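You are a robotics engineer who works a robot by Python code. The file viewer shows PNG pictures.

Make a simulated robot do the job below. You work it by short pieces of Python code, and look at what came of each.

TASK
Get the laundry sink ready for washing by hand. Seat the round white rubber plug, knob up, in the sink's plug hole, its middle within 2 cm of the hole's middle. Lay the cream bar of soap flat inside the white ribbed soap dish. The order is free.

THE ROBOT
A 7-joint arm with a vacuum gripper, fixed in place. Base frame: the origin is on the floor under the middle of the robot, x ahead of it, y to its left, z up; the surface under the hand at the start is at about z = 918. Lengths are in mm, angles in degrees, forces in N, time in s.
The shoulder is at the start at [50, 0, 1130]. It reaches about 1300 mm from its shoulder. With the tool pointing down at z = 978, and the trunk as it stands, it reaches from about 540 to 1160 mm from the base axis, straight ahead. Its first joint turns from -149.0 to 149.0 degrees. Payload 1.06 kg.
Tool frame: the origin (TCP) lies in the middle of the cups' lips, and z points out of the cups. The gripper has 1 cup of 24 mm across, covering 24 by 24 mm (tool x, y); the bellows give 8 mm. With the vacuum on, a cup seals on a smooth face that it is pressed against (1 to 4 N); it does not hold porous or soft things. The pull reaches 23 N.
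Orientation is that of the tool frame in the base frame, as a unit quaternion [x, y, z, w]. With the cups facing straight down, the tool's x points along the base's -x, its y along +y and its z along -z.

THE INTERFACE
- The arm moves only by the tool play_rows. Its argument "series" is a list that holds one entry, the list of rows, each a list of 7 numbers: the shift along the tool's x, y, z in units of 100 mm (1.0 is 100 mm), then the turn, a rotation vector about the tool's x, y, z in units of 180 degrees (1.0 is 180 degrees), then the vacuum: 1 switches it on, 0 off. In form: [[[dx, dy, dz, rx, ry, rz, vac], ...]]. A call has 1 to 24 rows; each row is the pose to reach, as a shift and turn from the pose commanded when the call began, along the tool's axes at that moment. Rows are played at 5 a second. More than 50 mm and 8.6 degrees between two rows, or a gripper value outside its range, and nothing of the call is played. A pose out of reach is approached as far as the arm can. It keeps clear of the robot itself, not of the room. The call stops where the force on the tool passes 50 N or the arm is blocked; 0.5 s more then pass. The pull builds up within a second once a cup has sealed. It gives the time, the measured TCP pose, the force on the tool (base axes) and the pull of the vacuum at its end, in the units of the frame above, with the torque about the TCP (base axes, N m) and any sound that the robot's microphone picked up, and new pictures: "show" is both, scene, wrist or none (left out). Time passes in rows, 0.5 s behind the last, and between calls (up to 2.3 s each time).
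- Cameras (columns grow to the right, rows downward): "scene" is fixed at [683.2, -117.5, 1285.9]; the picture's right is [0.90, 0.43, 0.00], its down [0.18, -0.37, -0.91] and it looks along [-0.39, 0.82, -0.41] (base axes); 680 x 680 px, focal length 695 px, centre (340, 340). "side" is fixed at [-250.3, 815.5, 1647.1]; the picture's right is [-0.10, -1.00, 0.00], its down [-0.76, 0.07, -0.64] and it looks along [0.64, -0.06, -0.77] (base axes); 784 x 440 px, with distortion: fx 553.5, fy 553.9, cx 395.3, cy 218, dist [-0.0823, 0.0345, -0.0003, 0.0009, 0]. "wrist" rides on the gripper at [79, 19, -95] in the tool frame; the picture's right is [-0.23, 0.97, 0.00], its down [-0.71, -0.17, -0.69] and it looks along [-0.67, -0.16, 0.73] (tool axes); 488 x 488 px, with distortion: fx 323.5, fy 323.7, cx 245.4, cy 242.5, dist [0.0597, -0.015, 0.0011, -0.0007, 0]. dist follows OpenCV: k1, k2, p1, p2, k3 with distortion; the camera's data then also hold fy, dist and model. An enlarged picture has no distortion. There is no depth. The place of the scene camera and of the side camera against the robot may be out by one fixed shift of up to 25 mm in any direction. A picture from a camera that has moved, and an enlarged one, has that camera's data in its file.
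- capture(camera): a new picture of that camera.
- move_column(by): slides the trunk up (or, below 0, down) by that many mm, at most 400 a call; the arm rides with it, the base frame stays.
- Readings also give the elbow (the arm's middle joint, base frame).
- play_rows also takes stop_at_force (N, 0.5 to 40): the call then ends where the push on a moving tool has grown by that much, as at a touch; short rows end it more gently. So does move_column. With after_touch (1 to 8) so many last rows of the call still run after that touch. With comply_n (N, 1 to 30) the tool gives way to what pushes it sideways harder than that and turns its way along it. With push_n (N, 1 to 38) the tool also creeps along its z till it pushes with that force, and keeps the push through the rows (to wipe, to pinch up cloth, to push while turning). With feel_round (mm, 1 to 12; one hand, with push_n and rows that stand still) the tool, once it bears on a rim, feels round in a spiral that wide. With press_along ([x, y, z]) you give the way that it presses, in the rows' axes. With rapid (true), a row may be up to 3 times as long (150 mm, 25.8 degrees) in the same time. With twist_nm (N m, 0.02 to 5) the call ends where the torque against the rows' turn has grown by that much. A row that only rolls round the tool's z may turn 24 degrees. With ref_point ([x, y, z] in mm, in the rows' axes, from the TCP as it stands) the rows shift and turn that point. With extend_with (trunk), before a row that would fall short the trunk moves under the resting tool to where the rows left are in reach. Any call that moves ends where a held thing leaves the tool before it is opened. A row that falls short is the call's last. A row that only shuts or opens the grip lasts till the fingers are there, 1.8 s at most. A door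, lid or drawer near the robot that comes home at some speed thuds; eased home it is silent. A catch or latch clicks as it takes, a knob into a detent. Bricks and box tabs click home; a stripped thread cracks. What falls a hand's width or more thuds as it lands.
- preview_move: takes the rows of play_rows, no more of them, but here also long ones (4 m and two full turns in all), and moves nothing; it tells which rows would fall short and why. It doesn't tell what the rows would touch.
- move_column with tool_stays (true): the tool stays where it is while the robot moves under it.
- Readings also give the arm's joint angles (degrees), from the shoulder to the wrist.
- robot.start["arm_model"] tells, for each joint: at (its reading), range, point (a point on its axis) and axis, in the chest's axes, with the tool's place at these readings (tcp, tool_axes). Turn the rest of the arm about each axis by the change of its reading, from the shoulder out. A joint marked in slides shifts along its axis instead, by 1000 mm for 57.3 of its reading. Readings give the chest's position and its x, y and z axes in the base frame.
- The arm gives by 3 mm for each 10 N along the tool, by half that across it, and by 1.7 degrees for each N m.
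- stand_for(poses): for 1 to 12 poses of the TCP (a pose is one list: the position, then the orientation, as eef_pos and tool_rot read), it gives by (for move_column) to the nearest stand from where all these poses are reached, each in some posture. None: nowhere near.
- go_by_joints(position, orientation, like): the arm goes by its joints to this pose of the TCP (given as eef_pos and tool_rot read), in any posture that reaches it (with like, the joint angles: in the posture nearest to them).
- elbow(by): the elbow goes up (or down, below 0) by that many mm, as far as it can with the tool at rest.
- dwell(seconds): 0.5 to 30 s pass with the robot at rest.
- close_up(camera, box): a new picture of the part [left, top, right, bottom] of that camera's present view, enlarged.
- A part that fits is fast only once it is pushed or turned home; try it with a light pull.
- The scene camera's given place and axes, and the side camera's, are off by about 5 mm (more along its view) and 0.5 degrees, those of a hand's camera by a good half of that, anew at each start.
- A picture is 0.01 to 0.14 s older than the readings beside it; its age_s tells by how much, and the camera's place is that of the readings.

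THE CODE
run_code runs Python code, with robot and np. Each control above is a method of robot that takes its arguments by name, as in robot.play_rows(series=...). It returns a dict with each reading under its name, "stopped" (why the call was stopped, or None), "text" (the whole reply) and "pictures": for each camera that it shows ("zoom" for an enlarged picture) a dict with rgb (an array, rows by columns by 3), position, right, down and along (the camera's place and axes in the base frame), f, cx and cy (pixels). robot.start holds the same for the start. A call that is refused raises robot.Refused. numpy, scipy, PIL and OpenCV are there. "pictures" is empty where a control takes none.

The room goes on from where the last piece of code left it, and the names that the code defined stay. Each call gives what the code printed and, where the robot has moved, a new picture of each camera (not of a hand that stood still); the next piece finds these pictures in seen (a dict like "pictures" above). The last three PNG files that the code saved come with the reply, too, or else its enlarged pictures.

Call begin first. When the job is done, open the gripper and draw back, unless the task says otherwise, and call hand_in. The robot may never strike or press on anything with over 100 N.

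Request:
begin()

```text
The code runs in /workdir/runs/start0.
t: 0.0
eef_pos: [331.5, 709.0, 1214.2]
tool_rot: [0.0, 1.0, 0.0, -0.001]
wrist_force: [-0.3, 0.4, 0.2]
moment: [0.01, -0.02, -0.02]
pull: 0.2
joint angles: [-68.2, 109.9, 8.8, 10.2, 0.0, -109.9, 68.2]
elbow: [297.8, 621.2, 1371.7]
trunk travel left (down, up): [-625.0, 85.0]
chest position: [0.4, -0.5, 1129.5]
chest axes: [[1.0, 0.0004, 0.0], [-0.0004, 1.0, -0.0002], [0.0, 0.0002, 1.0]]
at 0 s; pictures: scene, wrist, side
```

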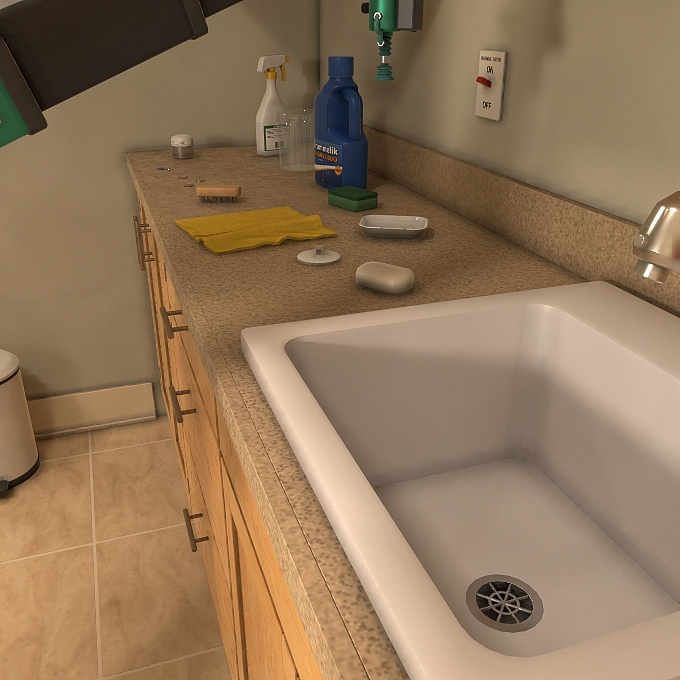

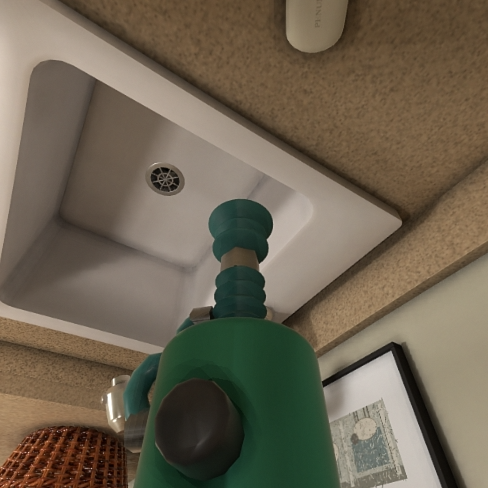

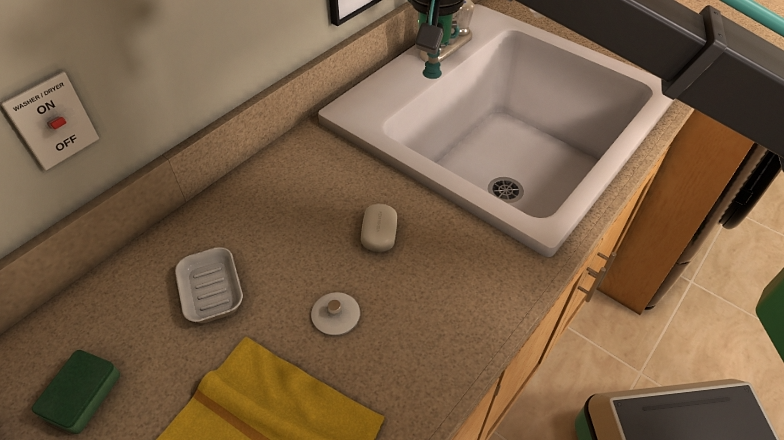

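```python
import json
print({k:(v if k!='pictures' else None) for k,v in robot.start.items()})
for c,p in robot.start['pictures'].items():
    print(c,{k:v for k,v in p.items() if k!='rgb'})
z1=robot.close_up(camera='side',box=[290,270,380,350])
z2=robot.close_up(camera='scene',box=[280,200,440,320])
z3=robot.close_up(camera='scene',box=[450,550,560,660])
print({k:v for k,v in z1['pictures']['zoom'].items() if k!='rgb'}, z1['pictures']['zoom']['rgb'].shape)
```

```text
{'stopped': None, 'text': 't: 0.0\neef_pos: [331.5, 709.0, 1214.2]\ntool_rot: [0.0, 1.0, 0.0, -0.001]\nwrist_force: [-0.3, 0.4, 0.2]\nmoment: [0.01, -0.02, -0.02]\npull: 0.2\njoint angles: [-68.2, 109.9, 8.8, 10.2, 0.0, -109.9, 68.2]\nelbow: [297.8, 621.2, 1371.7]\ntrunk travel left (down, up): [-625.0, 85.0]\nchest position: [0.4, -0.5, 1129.5]\nchest axes: [[1.0, 0.0004, 0.0], [-0.0004, 1.0, -0.0002], [0.0, 0.0002, 1.0]]', 't': 0.0, 'eef_pos': [331.5, 709.0, 1214.2], 'tool_rot': [0.0, 1.0, 0.0, -0.001], 'wrist_force': [-0.3, 0.4, 0.2], 'moment': [0.01, -0.02, -0.02], 'pull': 0.2, 'joint angles': [-68.2, 109.9, 8.8, 10.2, 0.0, -109.9, 68.2], 'elbow': [297.8, 621.2, 1371.7], 'trunk travel left (down, up)': [-625.0, 85.0], 'chest position': [0.4, -0.5, 1129.5], 'chest axes': [[1.0, 0.0004, 0.0], [-0.0004, 1.0, -0.0002], [0.0, 0.0002, 1.0]], 'pictures': None, 'arm_model': {'at': [-68.25, 109.94, 8.79, 10.2, 0.0, -109.94, 68.22], 'range': [[-147.0, 147.0], [38.0, 138.0], [0.0, 18.0], [0.0, 18.0], [-164.0, 164.0], [-115.0, 115.0], [-172.0, 172.0]], 'point': [[50.0, -0.2, -129.9], [50.1, -0.2, 0.1], [228.9, 448.0, 175.2], [297.9, 620.8, 242.7], [297.9, 620.8, 242.7], [332.7, 708.2, 276.8], [332.7, 708.2, 211.8]], 'axis': [[0.0, 0.0002, -1.0], [0.9288, -0.3706, -0.0001], [0.3484, 0.8731, 0.3411], [0.3484, 0.8731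, 0.3411], [0.3484, 0.8731, 0.3411], [0.9288, -0.3706, -0.0001], [0.0, 0.0001, -1.0]], 'slides': [False, False, True, True, False, False, False], 'tcp': [332.7, 708.2, 83.8], 'tool_axes': [[-1.0, -0.0004, 0.0], [-0.0004, 1.0, 0.0001], [0.0, 0.0001, -1.0]]}}
scene {'position': array([ 683.2, -117.5, 1285.9]), 'right': array([0.9019, 0.432 , 0.    ]), 'down': array([ 0.177 , -0.3696, -0.9122]), 'along': array([-0.3941,  0.8227, -0.4098]), 'f': 694.6, 'cx': 340.0, 'cy': 340.0, 'age_s': 0.07}
wrist {'position': array([ 252.5,  727.4, 1307.7]), 'right': array([ 0.2364,  0.9716, -0.0017]), 'down': array([ 0.7087, -0.1712,  0.6845]), 'along': array([ 0.6648, -0.1629, -0.7291]), 'f': 323.5, 'cx': 245.4, 'cy': 242.5, 'fy': 323.7, 'dist': array([ 0.0597, -0.015 ,  0.0011, -0.0007,  0.    ]), 'model': 'radial', 'age_s': 0.069}
side {'position': array([-250.3,  815.5, 1647.1]), 'right': array([-0.0953, -0.9954,  0.    ]), 'down': array([-0.7615,  0.0729, -0.644 ]), 'along': array([ 0.6411, -0.0614, -0.765 ]), 'f': 553.5, 'cx': 395.3, 'cy': 218.0, 'fy': 553.9, 'dist': array([-0.0823,  0.0345, -0.0003,  0.0009,  0.    ]), 'model': 'radial', 'age_s': 0.065}
{'position': array([-250.3,  815.5, 1647.1]), 'right': array([-0.0953, -0.9954,  0.    ]), 'down': array([-0.7615,  0.0729, -0.644 ]), 'along': array([ 0.6411, -0.0614, -0.765 ]), 'f': 3031.5, 'cx': 724.5, 'cy': -284.9, 'age_s': 0.065} (443, 784, 3)
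at 0 s; pictures: 002_zoom.png, 003_zoom.png, 004_zoom.png
```

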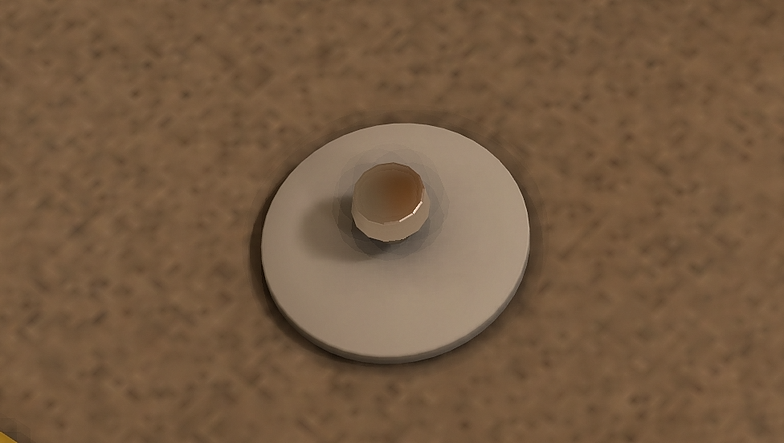

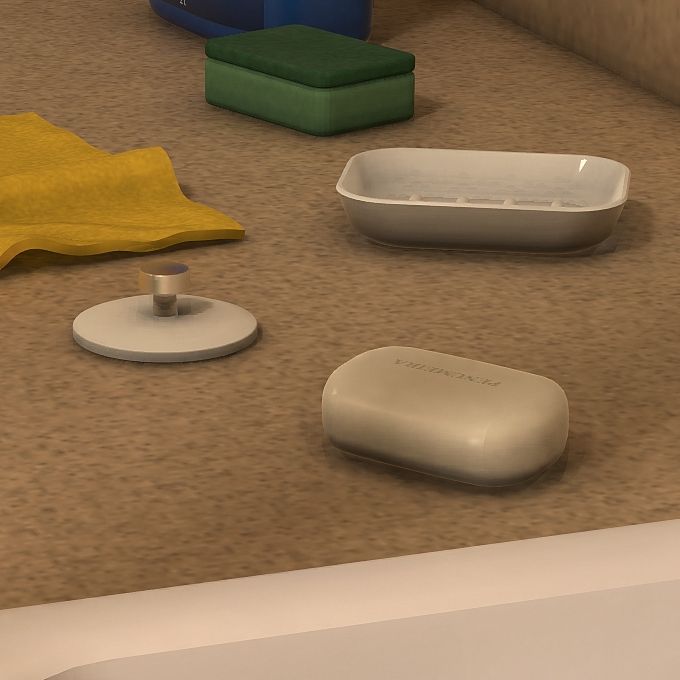

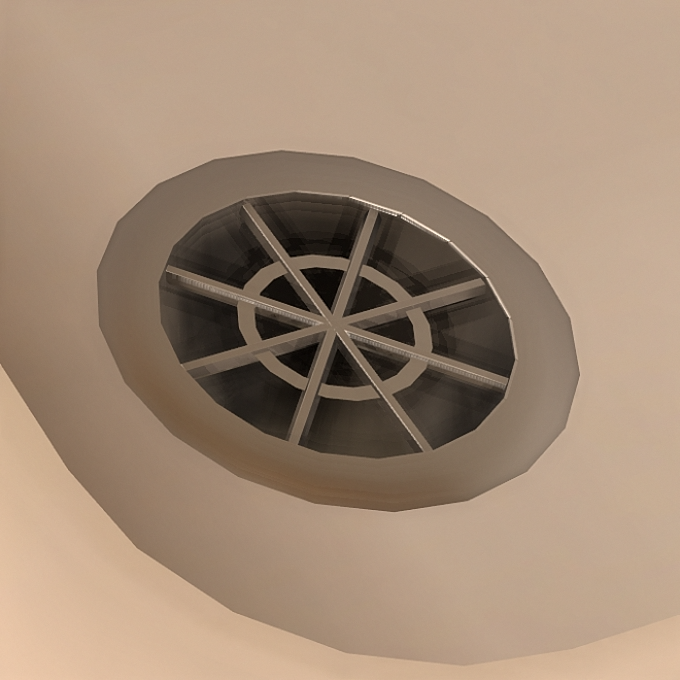

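```python
import cv2
from PIL import Image, ImageDraw
from scipy.spatial.transform import Rotation as Rot
def Kof(p):
    return np.array([[p['f'],0,p['cx']],[0,p.get('fy',p['f']),p['cy']],[0,0,1.]])
def ray(p,u,v):
    if 'dist' in p and p['dist'] is not None:
        xy=cv2.undistortPoints(np.array([[[u,v]]],float),Kof(p),np.array(p['dist'],float))[0,0]
    else:
        xy=[(u-p['cx'])/p['f'],(v-p['cy'])/p.get('fy',p['f'])]
    d=xy[0]*np.array(p['right'])+xy[1]*np.array(p['down'])+np.array(p['along'])
    return np.array(p['position'],float),d/np.linalg.norm(d)
def onz(p,u,v,z):
    o,d=ray(p,u,v); return o+d*(z-o[2])/d[2]
def proj(p,X):
    X=np.atleast_2d(np.array(X,float))-p['position']
    c=np.stack([X@p['right'],X@p['down'],X@p['along']],1)
    dist=np.array(p['dist'],float) if 'dist' in p else np.zeros(5)
    uv,_=cv2.projectPoints(c,np.zeros(3),np.zeros(3),Kof(p),dist)
    return uv[:,0]
def tri(obs):
    A=np.zeros((3,3));b=np.zeros(3);rs=[]
    for p,u,v in obs:
        o,d=ray(p,u,v);M=np.eye(3)-np.outer(d,d);A+=M;b+=M@o;rs.append((o,M))
    X=np.linalg.solve(A,b)
    return X,[float(np.linalg.norm(M@(X-o))) for o,M in rs]
np.set_printoptions(precision=1,suppress=True)
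S=robot.start['pictures']
Z1,Z2,Z3=[z['pictures']['zoom'] for z in (z1,z2,z3)]
print('knob top',tri([(Z1,389,193),(Z2,164,268)]))
print('disc',tri([(Z1,396,240),(Z2,165,322)]))
print('soap',tri([(S['side'],379,223),(Z2,446,372)]))
print('dish',tri([(S['side'],208,284),(Z2,484,178)]))
print('drain',tri([(S['side'],506,189),(Z3,335,325),(S['wrist'],165,179)]))
print('drain',tri([(S['side'],506,189),(Z3,335,325)]))
print('tcp',tri([(S['side'],432,73),(S['scene'],385,79)]))
print('sink corner', tri([(S['side'],553,254),(S['scene'],243,331)]),tri([(S['side'],318,113),(S['scene'],602,282),(S['wrist'],402,220)]))
for u,v in [(262,245),(529,235),(400,124),(390,357)]: print(onz(Z1,u,v,925))
for u,v in [(353,195),(425,190)]: print(onz(Z1,u,v,942))
```

```text
knob top (array([171.9, 864.3, 962.4]), [2.108167304265997, 2.1081673042659212])
disc (array([171.3, 864.6, 940.3]), [2.630709609249774, 2.630709609249485])
soap (array([319.1, 789.1, 962.7]), [3.3429433493355094, 3.342943349335519])
dish (array([ 229. , 1053.1,  958.9]), [3.633218371611186, 3.633218371611332])
drain (array([589.4, 475.4, 712.4]), [5.513595715018235, 7.888188672415327, 13.118757700586029])
drain (array([596.1, 477.5, 713.2]), [0.839290145690002, 0.8392901456902002])
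tcp (array([ 343.7,  712.3, 1227.3]), [3.1464183951306577, 3.1464183951308224])
sink corner (array([241. , 523.1, 950.6]), [5.151647486691307, 5.151647486691188]) (array([608.9, 882.2, 949.8]), [6.15380829481533, 10.073372738751512, 16.133339373276502])
[179.7 900.4 925. ]
[175.9 828.1 925. ]
[214.7 862.1 925. ]
[142.5 866.7 925. ]
[182.6 874.2 942. ]
[182.3 854.9 942. ]
at 0 s; pictures: none, as the robot has not moved
```

```python
sc,sd=S['scene'],S['side']
for n,(u,v) in dict(bottle=(340,185),spray=(272,153),glass=(298,168),sponge=(352,207),brush=(218,200),backsplash=(500,238),bs2=(400,185)).items(): print(n,onz(sc,u,v,931))
a=robot.close_up(camera='side',box=[380,0,500,100])['pictures']['zoom']
b=robot.close_up(camera='scene',box=[330,0,440,110])['pictures']['zoom']
c=robot.close_up(camera='side',box=[300,0,784,270])['pictures']['zoom']
```

```text
bottle [ -62.9 1440.1  931. ]
spray [-462.3 1784.1  931. ]
glass [-267.1 1596.2  931. ]
sponge [  60.7 1242.3  931. ]
brush [-240.7 1172.6  931. ]
backsplash [ 410.  1138.8  931. ]
bs2 [  71.1 1504.3  931. ]
at 0 s; pictures: 005_zoom.png, 006_zoom.png, 007_zoom.png
```

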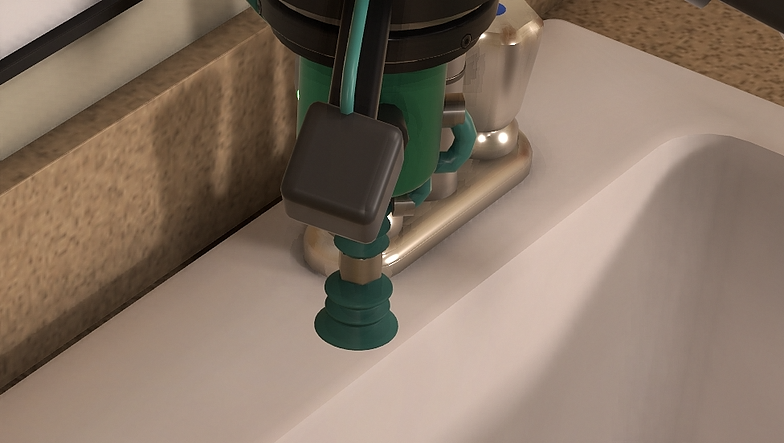

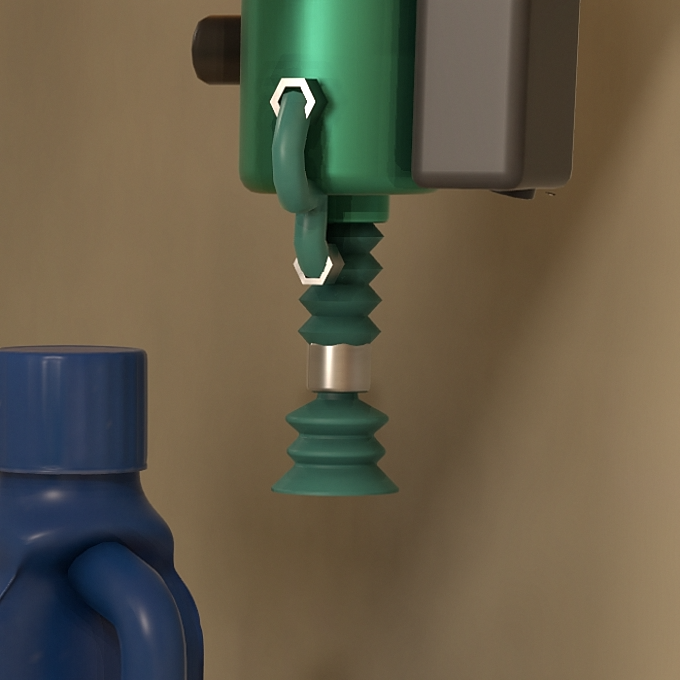

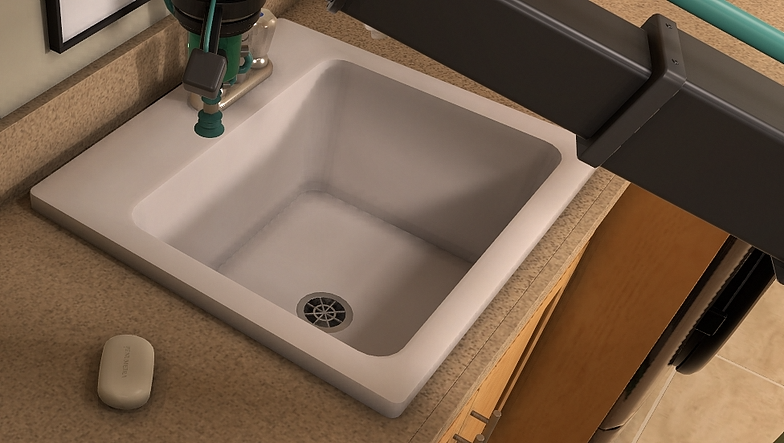

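```python
print(tri([(a,356,326),(b,335,490)]), proj(a,[331.5,709,1214.2]),proj(b,[331.5,709,1214.2]))
CAL=[(a,356,326,np.array([331.5,709,1214.2]),'side'),(b,335,490,np.array([331.5,709,1214.2]),'scene')]
last=robot.start
VAC=0
def Rdown(yaw):  # yaw about base z from default down pose
    return Rot.from_euler('z',yaw,degrees=True)*Rot.from_quat([0,1,0,0])
def brief(r):
    print({k:r.get(k) for k in ['t','eef_pos','tool_rot','wrist_force','moment','pull','joint angles','stopped']}, r.get('trunk travel left (down, up)'))
    extra=[l for l in r['text'].split('\n') if not any(l.startswith(k) for k in ['t:','eef_pos','tool_rot','wrist_force','moment','pull','joint angles','elbow','trunk travel','chest'])]
    if extra: print(extra)
cmd=[np.array(last['eef_pos'],float),Rot.from_quat(last['tool_rot'])]
def mkrows(P,R,step=30,astep=6,vac=None,ease=True):
    p0,R0=cmd
    d=R0.inv().apply(np.array(P,float)-p0); rv=(R0.inv()*R).as_rotvec(degrees=True)
    n=max(1,int(np.ceil(max(np.linalg.norm(d)/step,np.linalg.norm(rv)/astep))))
    v=VAC if vac is None else vac
    if ease and n>1:
        s=np.concatenate([[0.4],np.ones(n-1),[0.6]]) if n+1<=24 else np.ones(n)
        fr=np.cumsum(s)/s.sum()
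    else: fr=np.arange(1,n+1)/n
    return [[*(d*f/100),*(rv*f/180),v] for f in fr]
def goto(P,R=None,step=30,astep=6,show='none',quiet=False,**kw):
    global last
    R=cmd[1] if R is None else R
    P=np.array(P,float)
    while True:
        rows=mkrows(P,R,step,astep)
        part=len(rows)>24
        rows=[[float(x) for x in r] for r in rows[:24]]
        r=robot.play_rows(series=[rows],show=show,**kw); last=r
        if r['stopped'] or np.linalg.norm(np.array(r['eef_pos'])-(cmd[0]+cmd[1].apply(np.array(rows[-1][:3])*100)))>3:
            cmd[0]=np.array(r['eef_pos'],float); cmd[1]=Rot.from_quat(r['tool_rot']); print('!! stopped/short'); break
        cmd[0]=cmd[0]+cmd[1].apply(np.array(rows[-1][:3])*100); cmd[1]=cmd[1]*Rot.from_rotvec(np.array(rows[-1][3:6])*180,degrees=True)
        if not part: break
    if not quiet: brief(r)
    return r
def prev(P,R=None):
    R=cmd[1] if R is None else R
    rows=mkrows(P,R,step=60,astep=12,ease=False)
    print(robot.preview_move(series=[[[float(x) for x in r] for r in rows]])['text'])
prev([150,861,1050],Rdown(0))
r=goto([150,861,1100],Rdown(0))
r=goto([150,861,1050],Rdown(0))
```

```text
(array([ 343. ,  712.1, 1227.1]), [2.849479684787634, 2.8494796847876764]) [[366.4 375.8]] [[263.6 570.8]]
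every row is in reach
{'t': 2.6, 'eef_pos': [151.1, 860.5, 1097.7], 'tool_rot': [0.0, 1.0, 0.0, -0.001], 'wrist_force': [-0.4, 1.0, 0.3], 'moment': [0.0, 0.0, -0.04], 'pull': 0.0, 'joint angles': [-83.3, 100.5, 10.8, 12.2, 0.0, -100.5, 83.3], 'stopped': None} [-625.0, 85.0]
["joints allow a turn about the tool's z of: [80.0, -250.0]"]
{'t': 3.7, 'eef_pos': [151.7, 860.0, 1048.7], 'tool_rot': [0.0, 1.0, 0.0, -0.001], 'wrist_force': [0.5, 1.0, -0.3], 'moment': [0.02, -0.01, 0.01], 'pull': 0.1, 'joint angles': [-83.2, 97.3, 10.6, 11.9, 0.0, -97.3, 83.2], 'stopped': None} [-625.0, 85.0]
["joints allow a turn about the tool's z of: [90.0, -250.0]"]
at 4 s; pictures: scene, wrist, side
```

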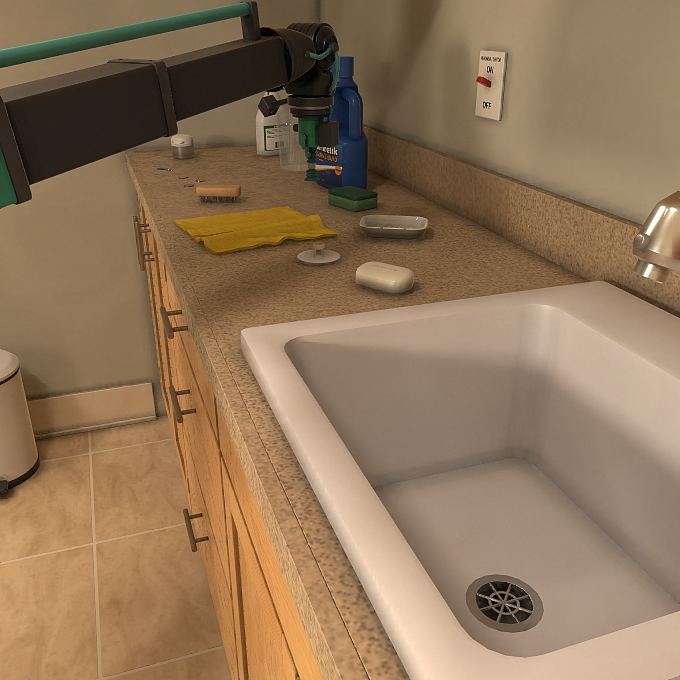

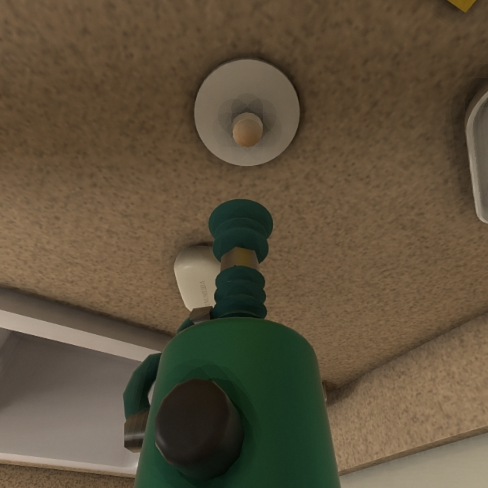

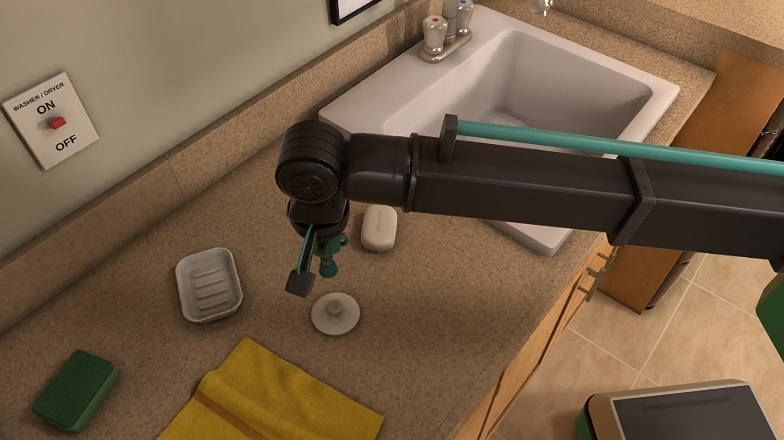

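```python
def zoom(cam,box): return robot.close_up(camera=cam,box=[int(x) for x in box])['pictures']['zoom']
W1=seen['wrist']; SC1=seen['scene']; SD1=seen['side']
w1=zoom('wrist',[180,45,315,180])
b1=zoom('scene',[260,160,370,270])
a1=zoom('side',[270,250,400,345])
P1=np.array(last['eef_pos'])
print({k:v for k,v in w1.items() if k!='rgb'})
```

```text
{'position': array([  72.1,  877.4, 1142.9]), 'right': array([ 0.2,  1. , -0. ]), 'down': array([ 0.7, -0.2,  0.7]), 'along': array([ 0.7, -0.2, -0.7]), 'f': 1174.2, 'cx': 236.2, 'cy': 708.7, 'age_s': 0.083}
at 4 s; pictures: 012_zoom.png, 013_zoom.png, 014_zoom.png
```

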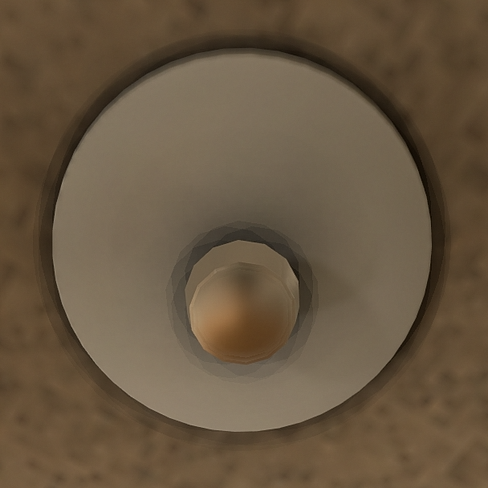

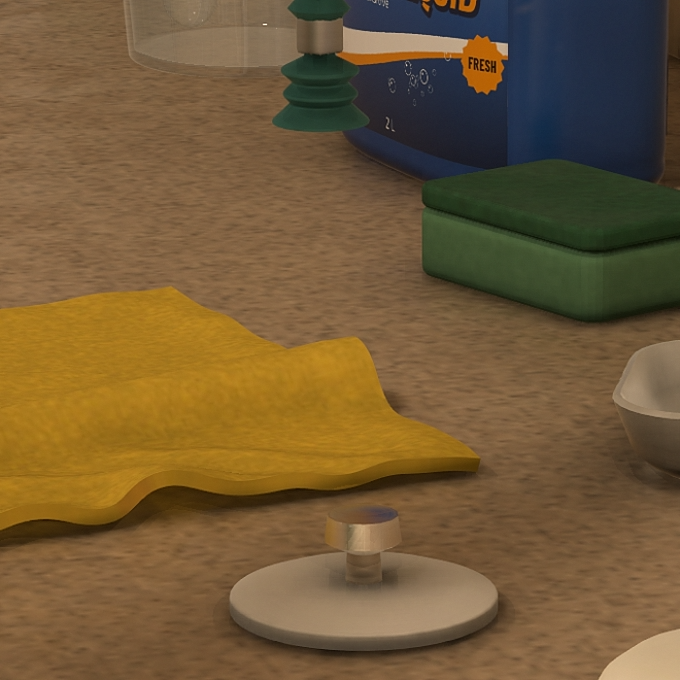

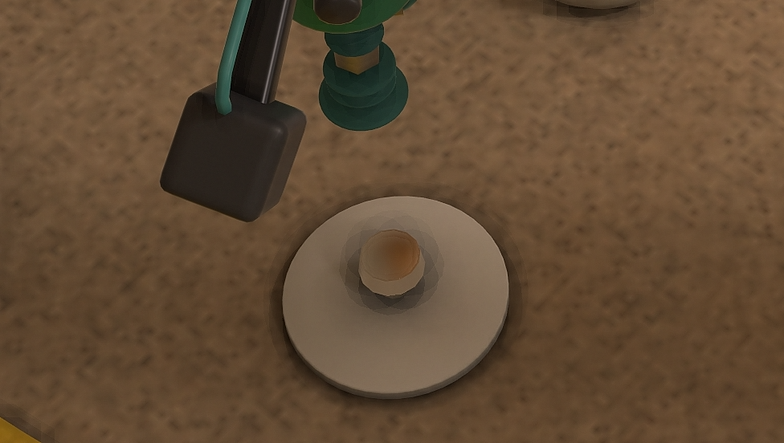

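```python
CAL+=[(a1,363.5,94,P1,'side'),(b1,320,121,P1,'scene')]
T,e=tri([(a1,363.5,94),(b1,320,121)]); print(T-P1,e)
off=T-P1
K,e=tri([(a1,390,255),(b1,363,514)]); print('knob',K-off,e)
D,e=tri([(a1,395.5,294),(b1,363.5,598)]); print('disc',D-off,e)
print('wrist knob', onz(w1,243,312,(K-off)[2]))
def circ(pts):
    pts=np.array(pts)[:,:2]; A=np.c_[2*pts,np.ones(len(pts))]; s=np.linalg.lstsq(A,(pts**2).sum(1),rcond=None)[0]
    return s[:2],np.sqrt(s[2]+s[0]**2+s[1]**2)
for z in (922,925,928): print(z,circ([onz(w1,u,v,z) for u,v in [(52,245),(432,245),(242,52),(242,431)]]))
for z in (945,948): print(z,circ([onz(w1,u,v,z) for u,v in [(191,312),(294,312),(243,263),(243,364)]]))
print('cup size scene', 96/b1['f']*np.linalg.norm(T-b1['position']), 'disc',269/b1['f']*np.linalg.norm(D-b1['position']),'knob',77/b1['f']*np.linalg.norm(K-b1['position']))
print('cup in wrist', proj(W1,P1))
```

```text
[ 9.7  3.3 16.3] [2.428788610154802, 2.428788610154717]
knob [162.3 861.  945.9] [2.1525169119046623, 2.1525169119045406]
disc [162.1 861.3 922.6] [2.0886964401314496, 2.0886964401314203]
wrist knob [159.8 857.3 945.9]
922 (array([160.9, 856.9]), np.float64(35.96723735014057))
925 (array([159.7, 857.2]), np.float64(35.47877328473401))
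928 (array([158.4, 857.5]), np.float64(34.99030921931125))
945 (array([160.8, 857. ]), np.float64(9.159994295078626))
948 (array([159.4, 857.3]), np.float64(9.021136372473089))
cup size scene 25.324017107675807 disc 72.6905942239109 knob 20.681243968094268
cup in wrist [[250.1 229.1]]
at 4 s; pictures: none, as the robot has not moved
```

```python
def pose(r=None):
    r=r or last
    return np.array(r['eef_pos'],float),Rot.from_quat(r['tool_rot'])
def zoomat(cam,base,X,half):
    u,v=proj(base,X)[0]
    H,Wd=base['rgb'].shape[:2]
    l=int(np.clip(u-half,0,Wd-2*half)); t=int(np.clip(v-half,0,H-2*half))
    return zoom(cam,[l,t,l+2*half,t+2*half])
VIEWS=[]
for yaw in (0,90,180):
    r=goto([162,861,1010],Rdown(yaw),show='wrist',astep=8)
    r=robot.dwell(seconds=0.5); last=r
    W=robot.capture(camera='wrist')['pictures']['wrist']
    z=zoomat('wrist',W,[162,861,925],85)
    VIEWS.append((pose(),W,z))
Image.fromarray(np.hstack([v[2]['rgb'] for v in VIEWS])).save('plugviews.png')
cupz=zoom('wrist',[195,180,290,275])
Image.fromarray(cupz['rgb']).save('cupz.png')
```

```text
{'t': 4.7, 'eef_pos': [164.4, 859.6, 1009.6], 'tool_rot': [0.0, 1.0, 0.0, -0.001], 'wrist_force': [0.2, -0.6, -0.1], 'moment': [0.02, 0.0, 0.01], 'pull': 0.0, 'joint angles': [-82.4, 94.7, 10.5, 11.8, 0.0, -94.7, 82.3], 'stopped': None} [-625.0, 85.0]
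["joints allow a turn about the tool's z of: [90.0, -250.0]"]
{'t': 8.2, 'eef_pos': [163.2, 860.5, 1009.6], 'tool_rot': [0.709, -0.705, 0.0, 0.0], 'wrist_force': [0.7, -0.2, -0.4], 'moment': [0.0, -0.04, -0.02], 'pull': 0.0, 'joint angles': [-82.5, 94.7, 10.6, 11.8, 0.0, -94.7, -7.9], 'stopped': None} [-625.0, 85.0]
["joints allow a turn about the tool's z of: [180.0, -160.0]"]
{'t': 11.7, 'eef_pos': [163.5, 860.3, 1008.2], 'tool_rot': [1.0, 0.0, 0.0, 0.002], 'wrist_force': [-0.2, 0.0, 0.3], 'moment': [0.0, 0.0, 0.03], 'pull': 0.0, 'joint angles': [-82.4, 94.7, 10.6, 11.8, 0.0, -94.9, -97.6], 'stopped': None} [-625.0, 85.0]
["joints allow a turn about the tool's z of: [270.0, -70.0]"]
at 12 s; pictures: scene, wrist, side, plugviews.png, cupz.png
```

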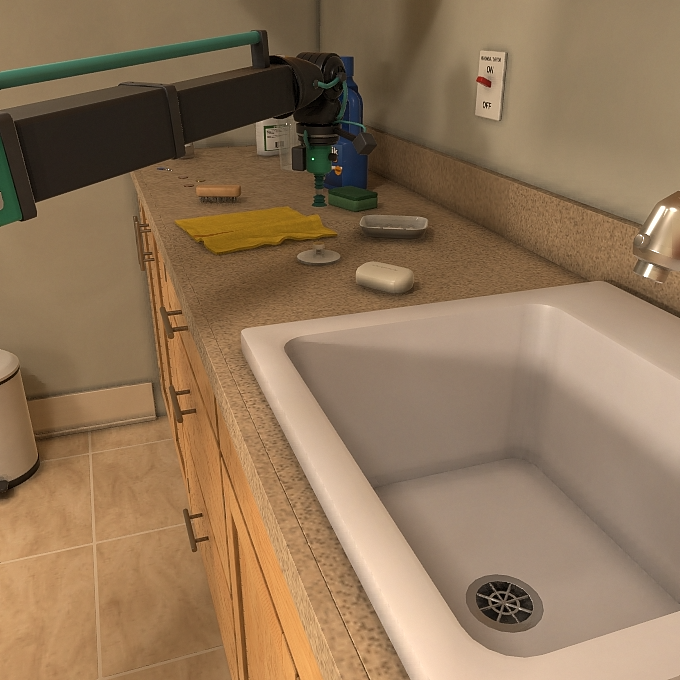

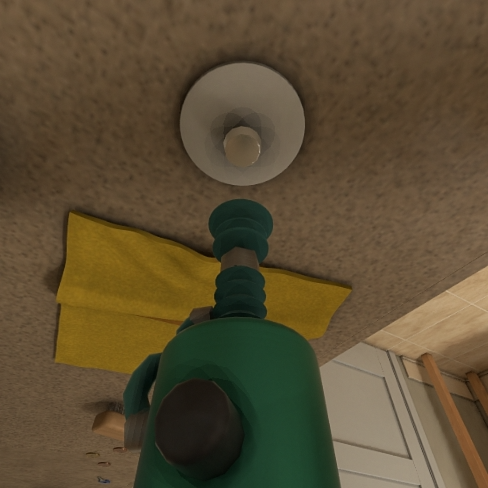

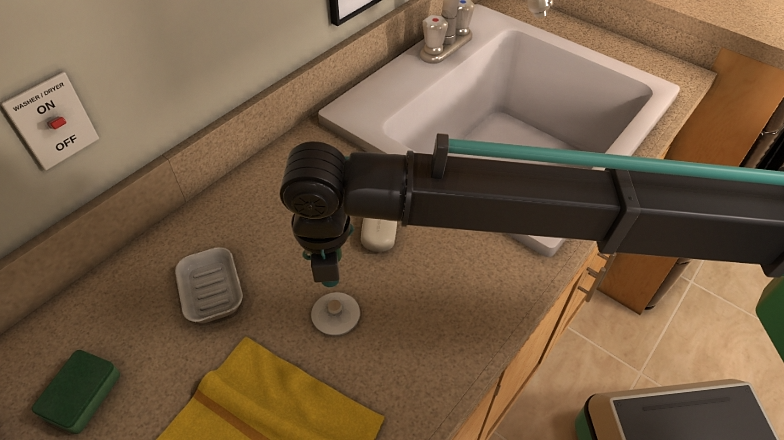

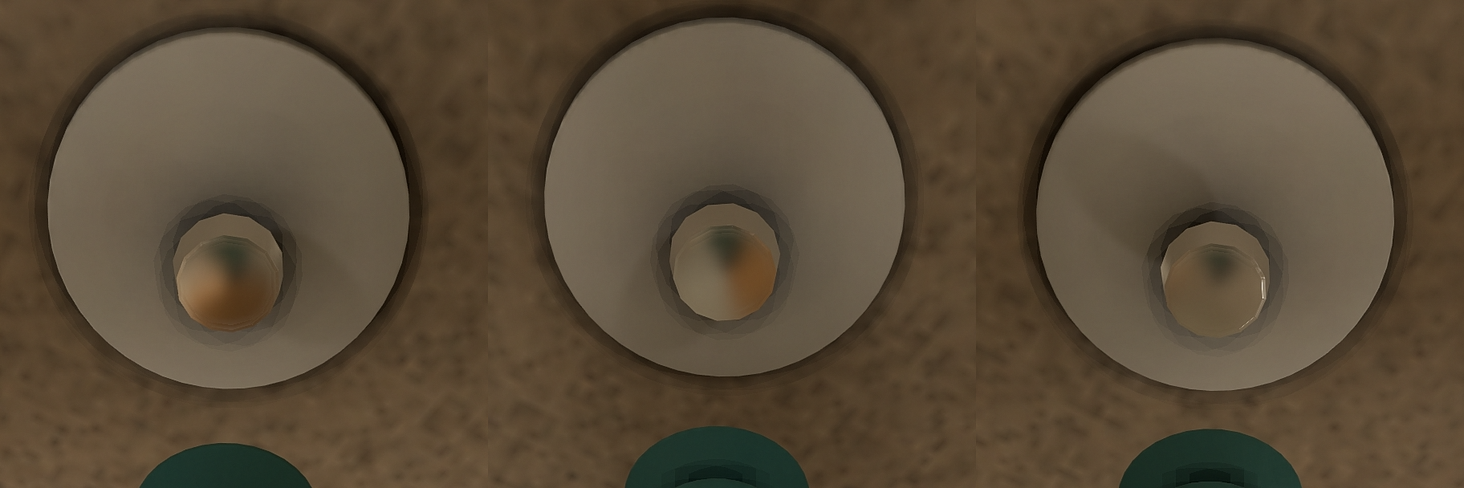

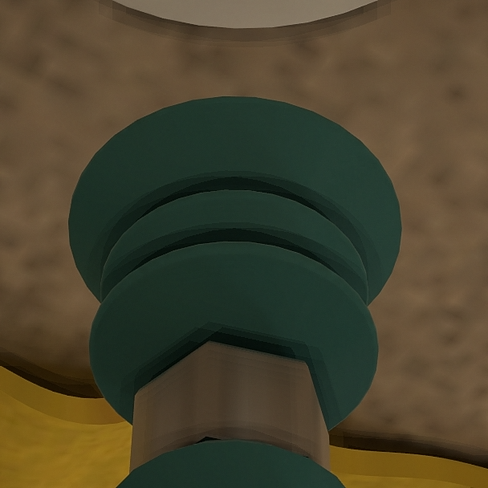

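```python
from scipy.optimize import least_squares
from scipy.ndimage import map_coordinates, gaussian_filter
def radial_edge(img,c,r0,r1,angs,chan=None,sign=-1):
    g=img[...,2].astype(float) if chan is None else chan(img.astype(float))
    g=gaussian_filter(g,1.0); out=[]
    for t in np.radians(angs):
        rr=np.arange(r0,r1,0.25); xs=c[0]+rr*np.cos(t); ys=c[1]+rr*np.sin(t)
        pr=map_coordinates(g,[ys,xs],order=1,mode='nearest'); d=np.gradient(pr)*sign; i=np.argmax(d); out.append((xs[i],ys[i]))
    return np.array(out)
angs=np.arange(-15,196,7)
discs=[(w1,radial_edge(w1['rgb'],(242,241),175,205,angs))]
for (ps,W,z),c in zip(VIEWS,[(228,208),(236,197),(239,214)]):
    discs.append((z,radial_edge(z['rgb'],c,165,195,angs)))
cupe=radial_edge(cupz['rgb'],(235,228),120,180,np.arange(160,381,6),chan=lambda im: im[...,0]-im[...,1]*0.6,sign=1)
knobs=[(w1,243,312),(VIEWS[0][2],228,284),(VIEWS[1][2],237,273),(VIEWS[2][2],239,291)]
def corr(p,x):
    q=dict(p); M=np.stack([p['right'],p['down'],p['along']],1)
    q['position']=np.array(p['position'])+M@x[:3]
    M2=M@Rot.from_rotvec(x[3:6],degrees=True).as_matrix()
    q['right'],q['down'],q['along']=M2[:,0],M2[:,1],M2[:,2]
    return q
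Pc=VIEWS[2][0][0]
def res(x):
    r=[]
    cx,cy,zd,rd,zk,rc=x[6:]
    for p,e in discs:
        q=corr(p,x); r+=[(np.linalg.norm(onz(q,u,v,zd)[:2]-[cx,cy])-rd)/0.5/np.sqrt(len(e)/4) for u,v in e]
    q=corr(cupz,x); r+=[(np.linalg.norm(onz(q,u,v,Pc[2])[:2]-Pc[:2])-rc)/0.15/np.sqrt(len(cupe)/4) for u,v in cupe]
    for p,u,v in knobs: r+=list((onz(corr(p,x),u,v,zk)[:2]-[cx,cy])/0.5)
    r+=list(x[:3]/3)+list(x[3:6]/0.35)+[(rc-12.3)/0.5]
    return np.array(r)
s=least_squares(res,np.r_[np.zeros(6),162,861,923,36,946,12])
np.set_printoptions(precision=2,suppress=True)
print(s.x, (s.fun**2).sum(), np.sqrt(np.diag(np.linalg.inv(s.jac.T@s.jac))))
WX=s.x[:6].copy()
for (p,e),(pp,u,v) in zip(discs,knobs):
    print(circ([onz(corr(p,WX),u_,v_,s.x[8]) for u_,v_ in e]), onz(corr(pp,WX),u,v,s.x[10]))
```

```text
[  1.39   0.96  -1.02   0.38   0.31   0.05 161.16 859.79 919.19  36.51
 941.71  12.57] 30.25117791983748 [0.51 0.55 2.3  0.27 0.23 0.26 0.17 0.16 1.86 0.66 1.37 0.24]
(array([161.49, 859.42]), np.float64(36.46424743274135)) [161.33 859.61 941.71]
(array([161.72, 860.31]), np.float64(36.33541950832268)) [161.69 860.38 941.71]
(array([160.93, 858.65]), np.float64(36.54453268218241)) [160.78 858.74 941.71]
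(array([160.83, 860.27]), np.float64(36.63423103304164)) [160.74 860.31 941.71]
at 12 s; pictures: none, as the robot has not moved
```

```python
def wview(X,half):
    W=robot.capture(camera='wrist')['pictures']['wrist']
    z=zoomat('wrist',W,X,half)
    return corr(W,WX),corr(z,WX)
goto([200,900,1060],Rdown(120),astep=8,quiet=True)
goto([219,1040,1070],Rdown(90),astep=8)
robot.dwell(seconds=0.5)
Wd1,zd1=wview([219,1050,935],110)
goto([219,1040,1070],Rdown(20),astep=8)
robot.dwell(seconds=0.5)
Wd2,zd2=wview([219,1050,935],110)
goto([309,786,1070],Rdown(20),astep=8)
robot.dwell(seconds=0.5)
Ws1,zs1=wview([309,786,940],100)
goto([309,786,1070],Rdown(110),astep=8)
robot.dwell(seconds=0.5)
Ws2,zs2=wview([309,786,940],100)
Image.fromarray(np.hstack([zd1['rgb'],zd2['rgb']])).save('dish.png')
Image.fromarray(np.hstack([zs1['rgb'],zs2['rgb']])).save('soap.png')
```

```text
{'t': 16.1, 'eef_pos': [218.6, 1039.2, 1069.1], 'tool_rot': [0.709, -0.706, 0.001, 0.001], 'wrist_force': [0.7, 0.5, -1.2], 'moment': [0.02, 0.01, 0.03], 'pull': 0.2, 'joint angles': [-80.8, 97.2, 16.1, 17.2, 0.0, -97.3, -9.5], 'stopped': None} [-625.0, 85.0]
["joints allow a turn about the tool's z of: [180.0, -160.0]"]
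{'t': 18.9, 'eef_pos': [220.9, 1038.5, 1070.5], 'tool_rot': [-0.174, 0.985, -0.001, 0.004], 'wrist_force': [-0.3, -0.3, -0.1], 'moment': [-0.02, 0.04, -0.01], 'pull': 0.0, 'joint angles': [-80.8, 97.1, 16.2, 17.1, -0.4, -97.2, 60.6], 'stopped': None} [-625.0, 85.0]
["joints allow a turn about the tool's z of: [110.0, -230.0]"]
{'t': 21.9, 'eef_pos': [310.5, 784.6, 1069.6], 'tool_rot': [-0.175, 0.985, -0.002, 0.003], 'wrist_force': [0.9, 0.3, 0.2], 'moment': [-0.01, 0.01, 0.02], 'pull': 0.1, 'joint angles': [-71.7, 99.1, 9.8, 10.7, -0.3, -99.0, 51.4], 'stopped': None} [-625.0, 85.0]
["joints allow a turn about the tool's z of: [120.0, -220.0]"]
{'t': 25.3, 'eef_pos': [310.4, 785.8, 1068.5], 'tool_rot': [0.819, -0.573, 0.001, 0.0], 'wrist_force': [-0.5, 0.7, -0.2], 'moment': [0.02, 0.01, 0.05], 'pull': 0.0, 'joint angles': [-71.7, 99.1, 9.9, 10.7, -0.1, -99.1, -38.3], 'stopped': None} [-625.0, 85.0]
["joints allow a turn about the tool's z of: [210.0, -130.0]"]
at 26 s; pictures: scene, wrist, side, dish.png, soap.png
```

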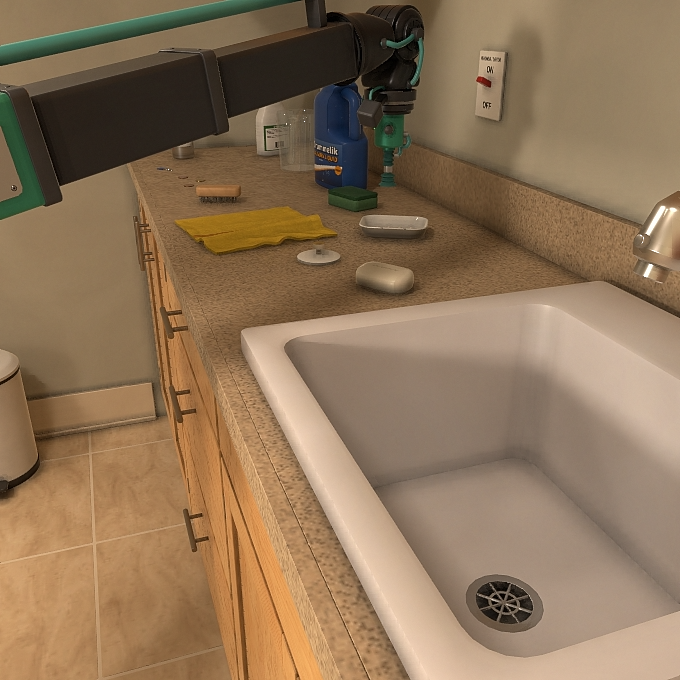

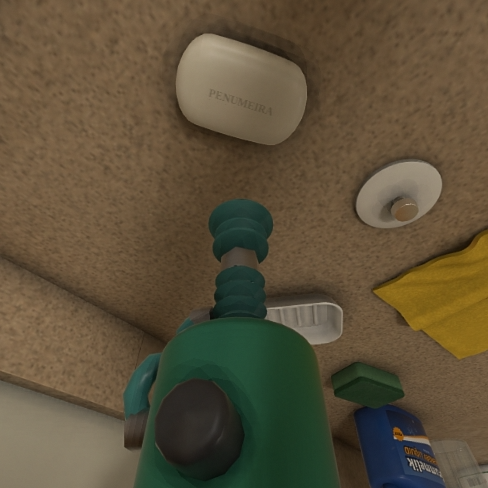

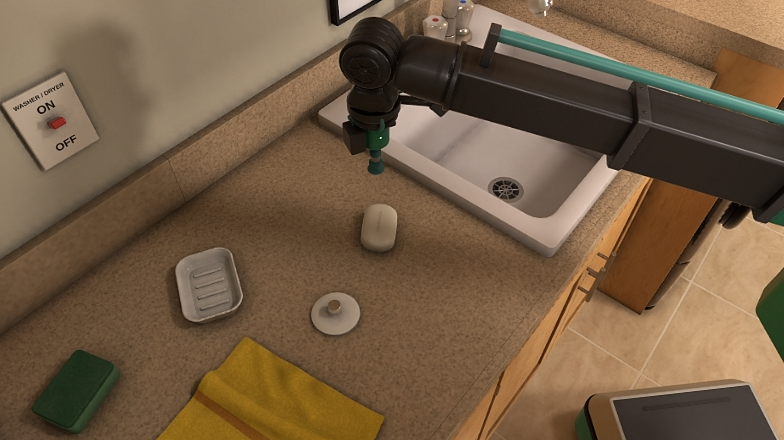

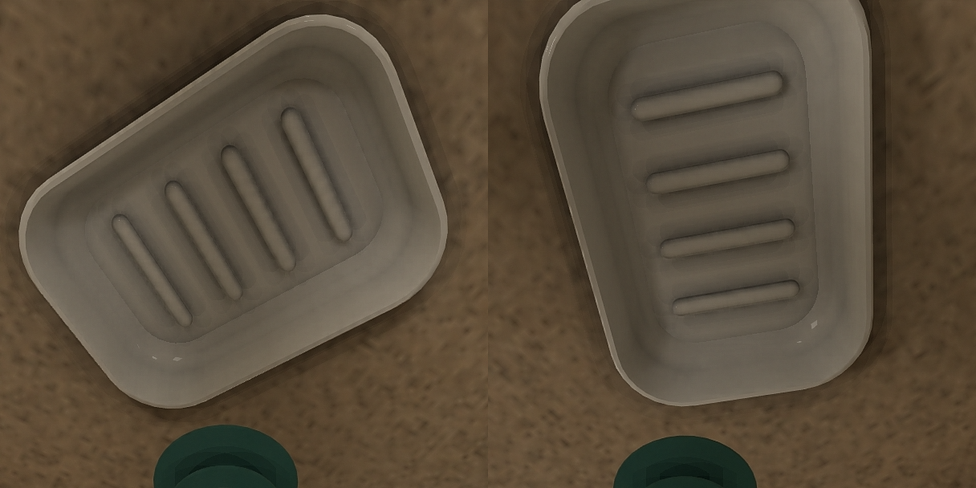

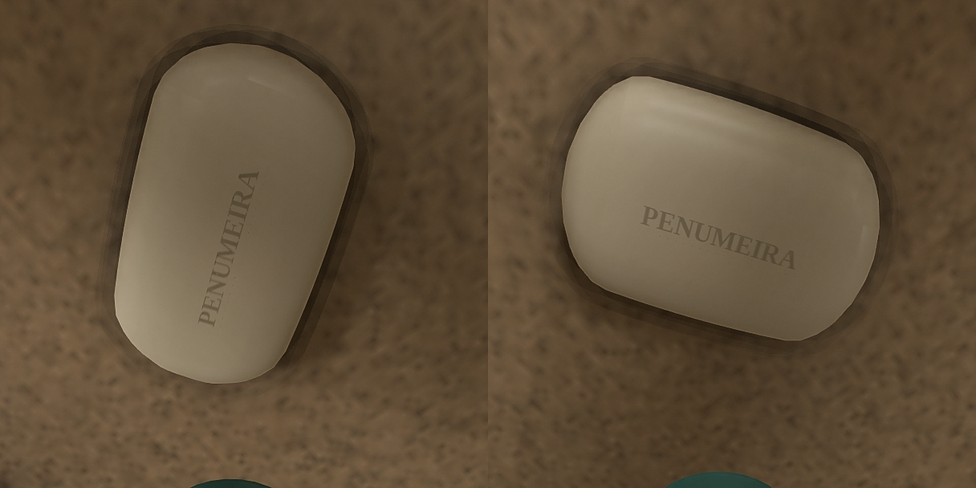

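```python
pP,e1=tri([(zs1,213,326),(zs2,641-488,223)]); pA,e2=tri([(zs1,258,171),(zs2,796-488,269)]); print(pP,e1,pA,e2, np.degrees(np.arctan2(*(pP-pA)[[1,0]])))
ribs=[((120,220),(680-488,307)),((186,320),(792-488,289)),((290,115),(639-488,109)),((343,235),(774-488,83))]
for A_,B_ in [((120,220),(680-488,307)),((186,320),(792-488,289)),((290,115),(639-488,109)),((343,235),(774-488,83))]:
    print(tri([(zd1,*A_),(zd2,*B_)]))
def ortho(p,c,z,half,sc=4,grid=10,ang=0):
    n=int(2*half*sc); t=(np.arange(n)-n/2+.5)/sc
    A,B=np.meshgrid(t,-t); ca,sa=np.cos(np.radians(ang)),np.sin(np.radians(ang))
    X=np.stack([c[0]+ca*A-sa*B,c[1]+sa*A+ca*B,np.full_like(A,z)],-1).reshape(-1,3)
    uv=proj(p,X).reshape(n,n,2).astype(np.float32)
    im=cv2.remap(p['rgb'],uv[...,0],uv[...,1],cv2.INTER_LINEAR)
    im=np.clip(im.astype(float)*1.4,0,255).astype(np.uint8); ov=im.copy()
    if grid:
        for k in np.arange(-(half//grid)*grid,half+1,grid):
            q=int(round(n/2+k*sc)); col=(255,0,0) if k==0 else (0,255,255)
            cv2.line(ov,(q,0),(q,n),col,1); cv2.line(ov,(0,q),(n,q),col,1)
        im=cv2.addWeighted(im,.65,ov,.35,0)
    return im
Image.fromarray(np.hstack([ortho(p,(219,1050),940,75) for p in (zd1,Wd2)])).save('o1.png')
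Image.fromarray(np.hstack([ortho(p,(309,786),933,60) for p in (zs1,zs2)])).save('o2.png')
```

```text
[331.79 781.85 942.75] [0.5742111750541209, 0.5742111750539098] [288.48 789.35 943.21] [0.6939912033303165, 0.693991203330378] -9.821302893453053
(array([ 257.24, 1040.13,  914.94]), [0.24179082597463714, 0.2417908259745302])
(array([ 244.53, 1078.94,  918.31]), [0.5673912051678754, 0.5673912051678724])
(array([ 194.91, 1021.28,  916.26]), [0.46461888038608473, 0.4646188803862926])
(array([ 183.44, 1060.76,  918.13]), [0.9878572840849407, 0.9878572840848928])
at 26 s; pictures: o1.png, o2.png
```

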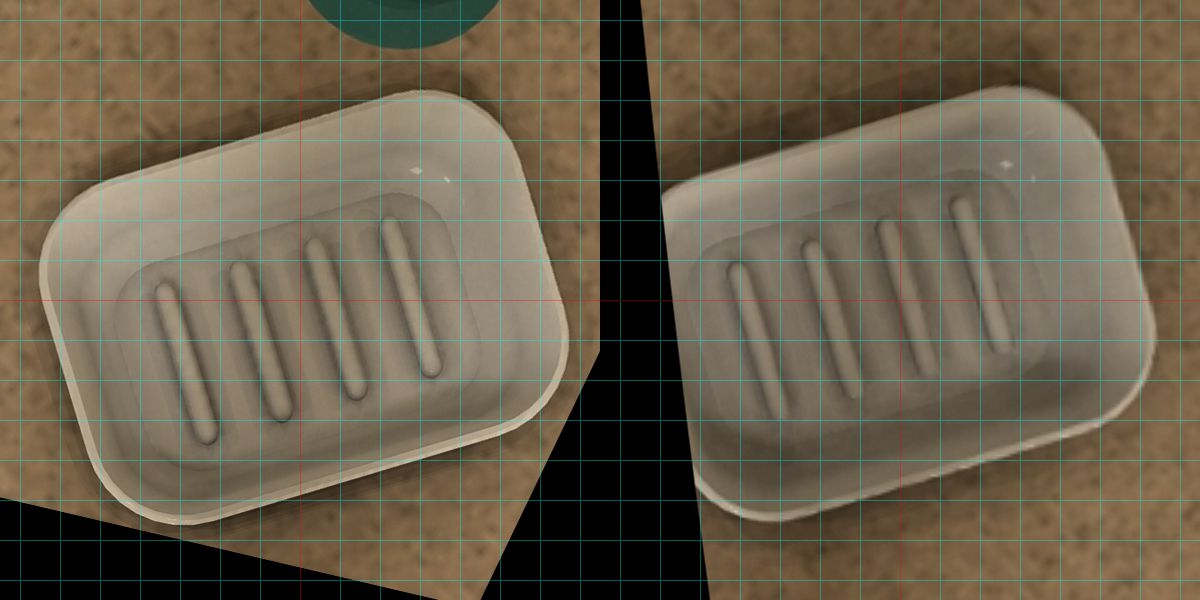

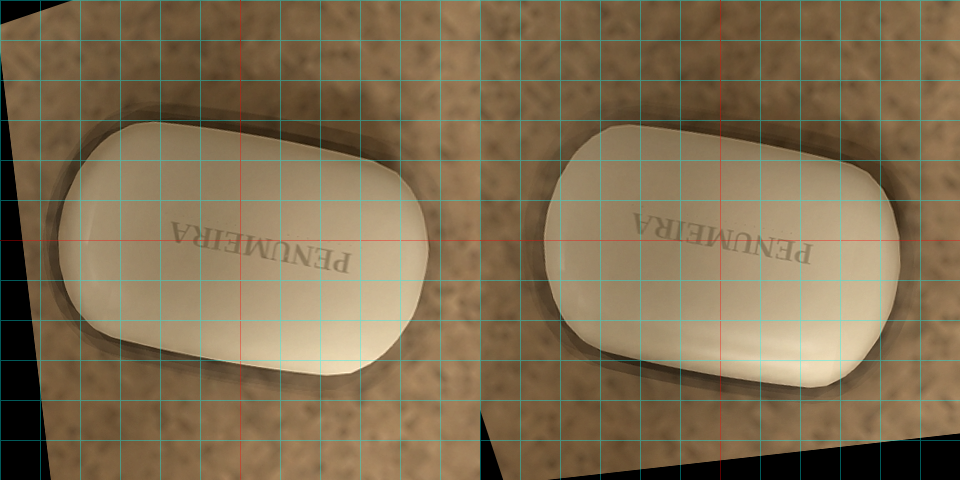

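```python
goto([309.5,783.5,990],Rdown(80),astep=8,quiet=True)
goto([309.5,783.5,958],Rdown(80),step=15)
r=goto([309.5,783.5,932],Rdown(80),step=2,stop_at_force=2.5)
```

```text
{'t': 28.3, 'eef_pos': [311.1, 782.9, 957.4], 'tool_rot': [-0.642, 0.767, -0.002, -0.001], 'wrist_force': [-0.4, 0.2, 0.1], 'moment': [-0.01, 0.01, 0.0], 'pull': 0.2, 'joint angles': [-71.6, 91.4, 9.5, 10.3, -0.1, -91.7, -8.2], 'stopped': None} [-625.0, 85.0]
["joints allow a turn about the tool's z of: [180.0, -160.0]"]
!! stopped/short
{'t': 30.7, 'eef_pos': [311.5, 782.4, 945.2], 'tool_rot': [-0.642, 0.767, -0.002, -0.001], 'wrist_force': [1.0, -0.6, 1.9], 'moment': [0.02, -0.01, 0.0], 'pull': 0.0, 'joint angles': [-71.6, 90.5, 9.5, 10.3, -0.1, -90.8, -8.3], 'stopped': "stopped in row 9: the force on the tool changed by as much as was asked; the commanded pose now lies on the row's line, as far along as the tool got"} [-625.0, 85.0]
["joints allow a turn about the tool's z of: [180.0, -160.0]", "stopped in row 9: the force on the tool changed by as much as was asked; the commanded pose now lies on the row's line, as far along as the tool got"]
at 31 s; pictures: scene, wrist, side
```

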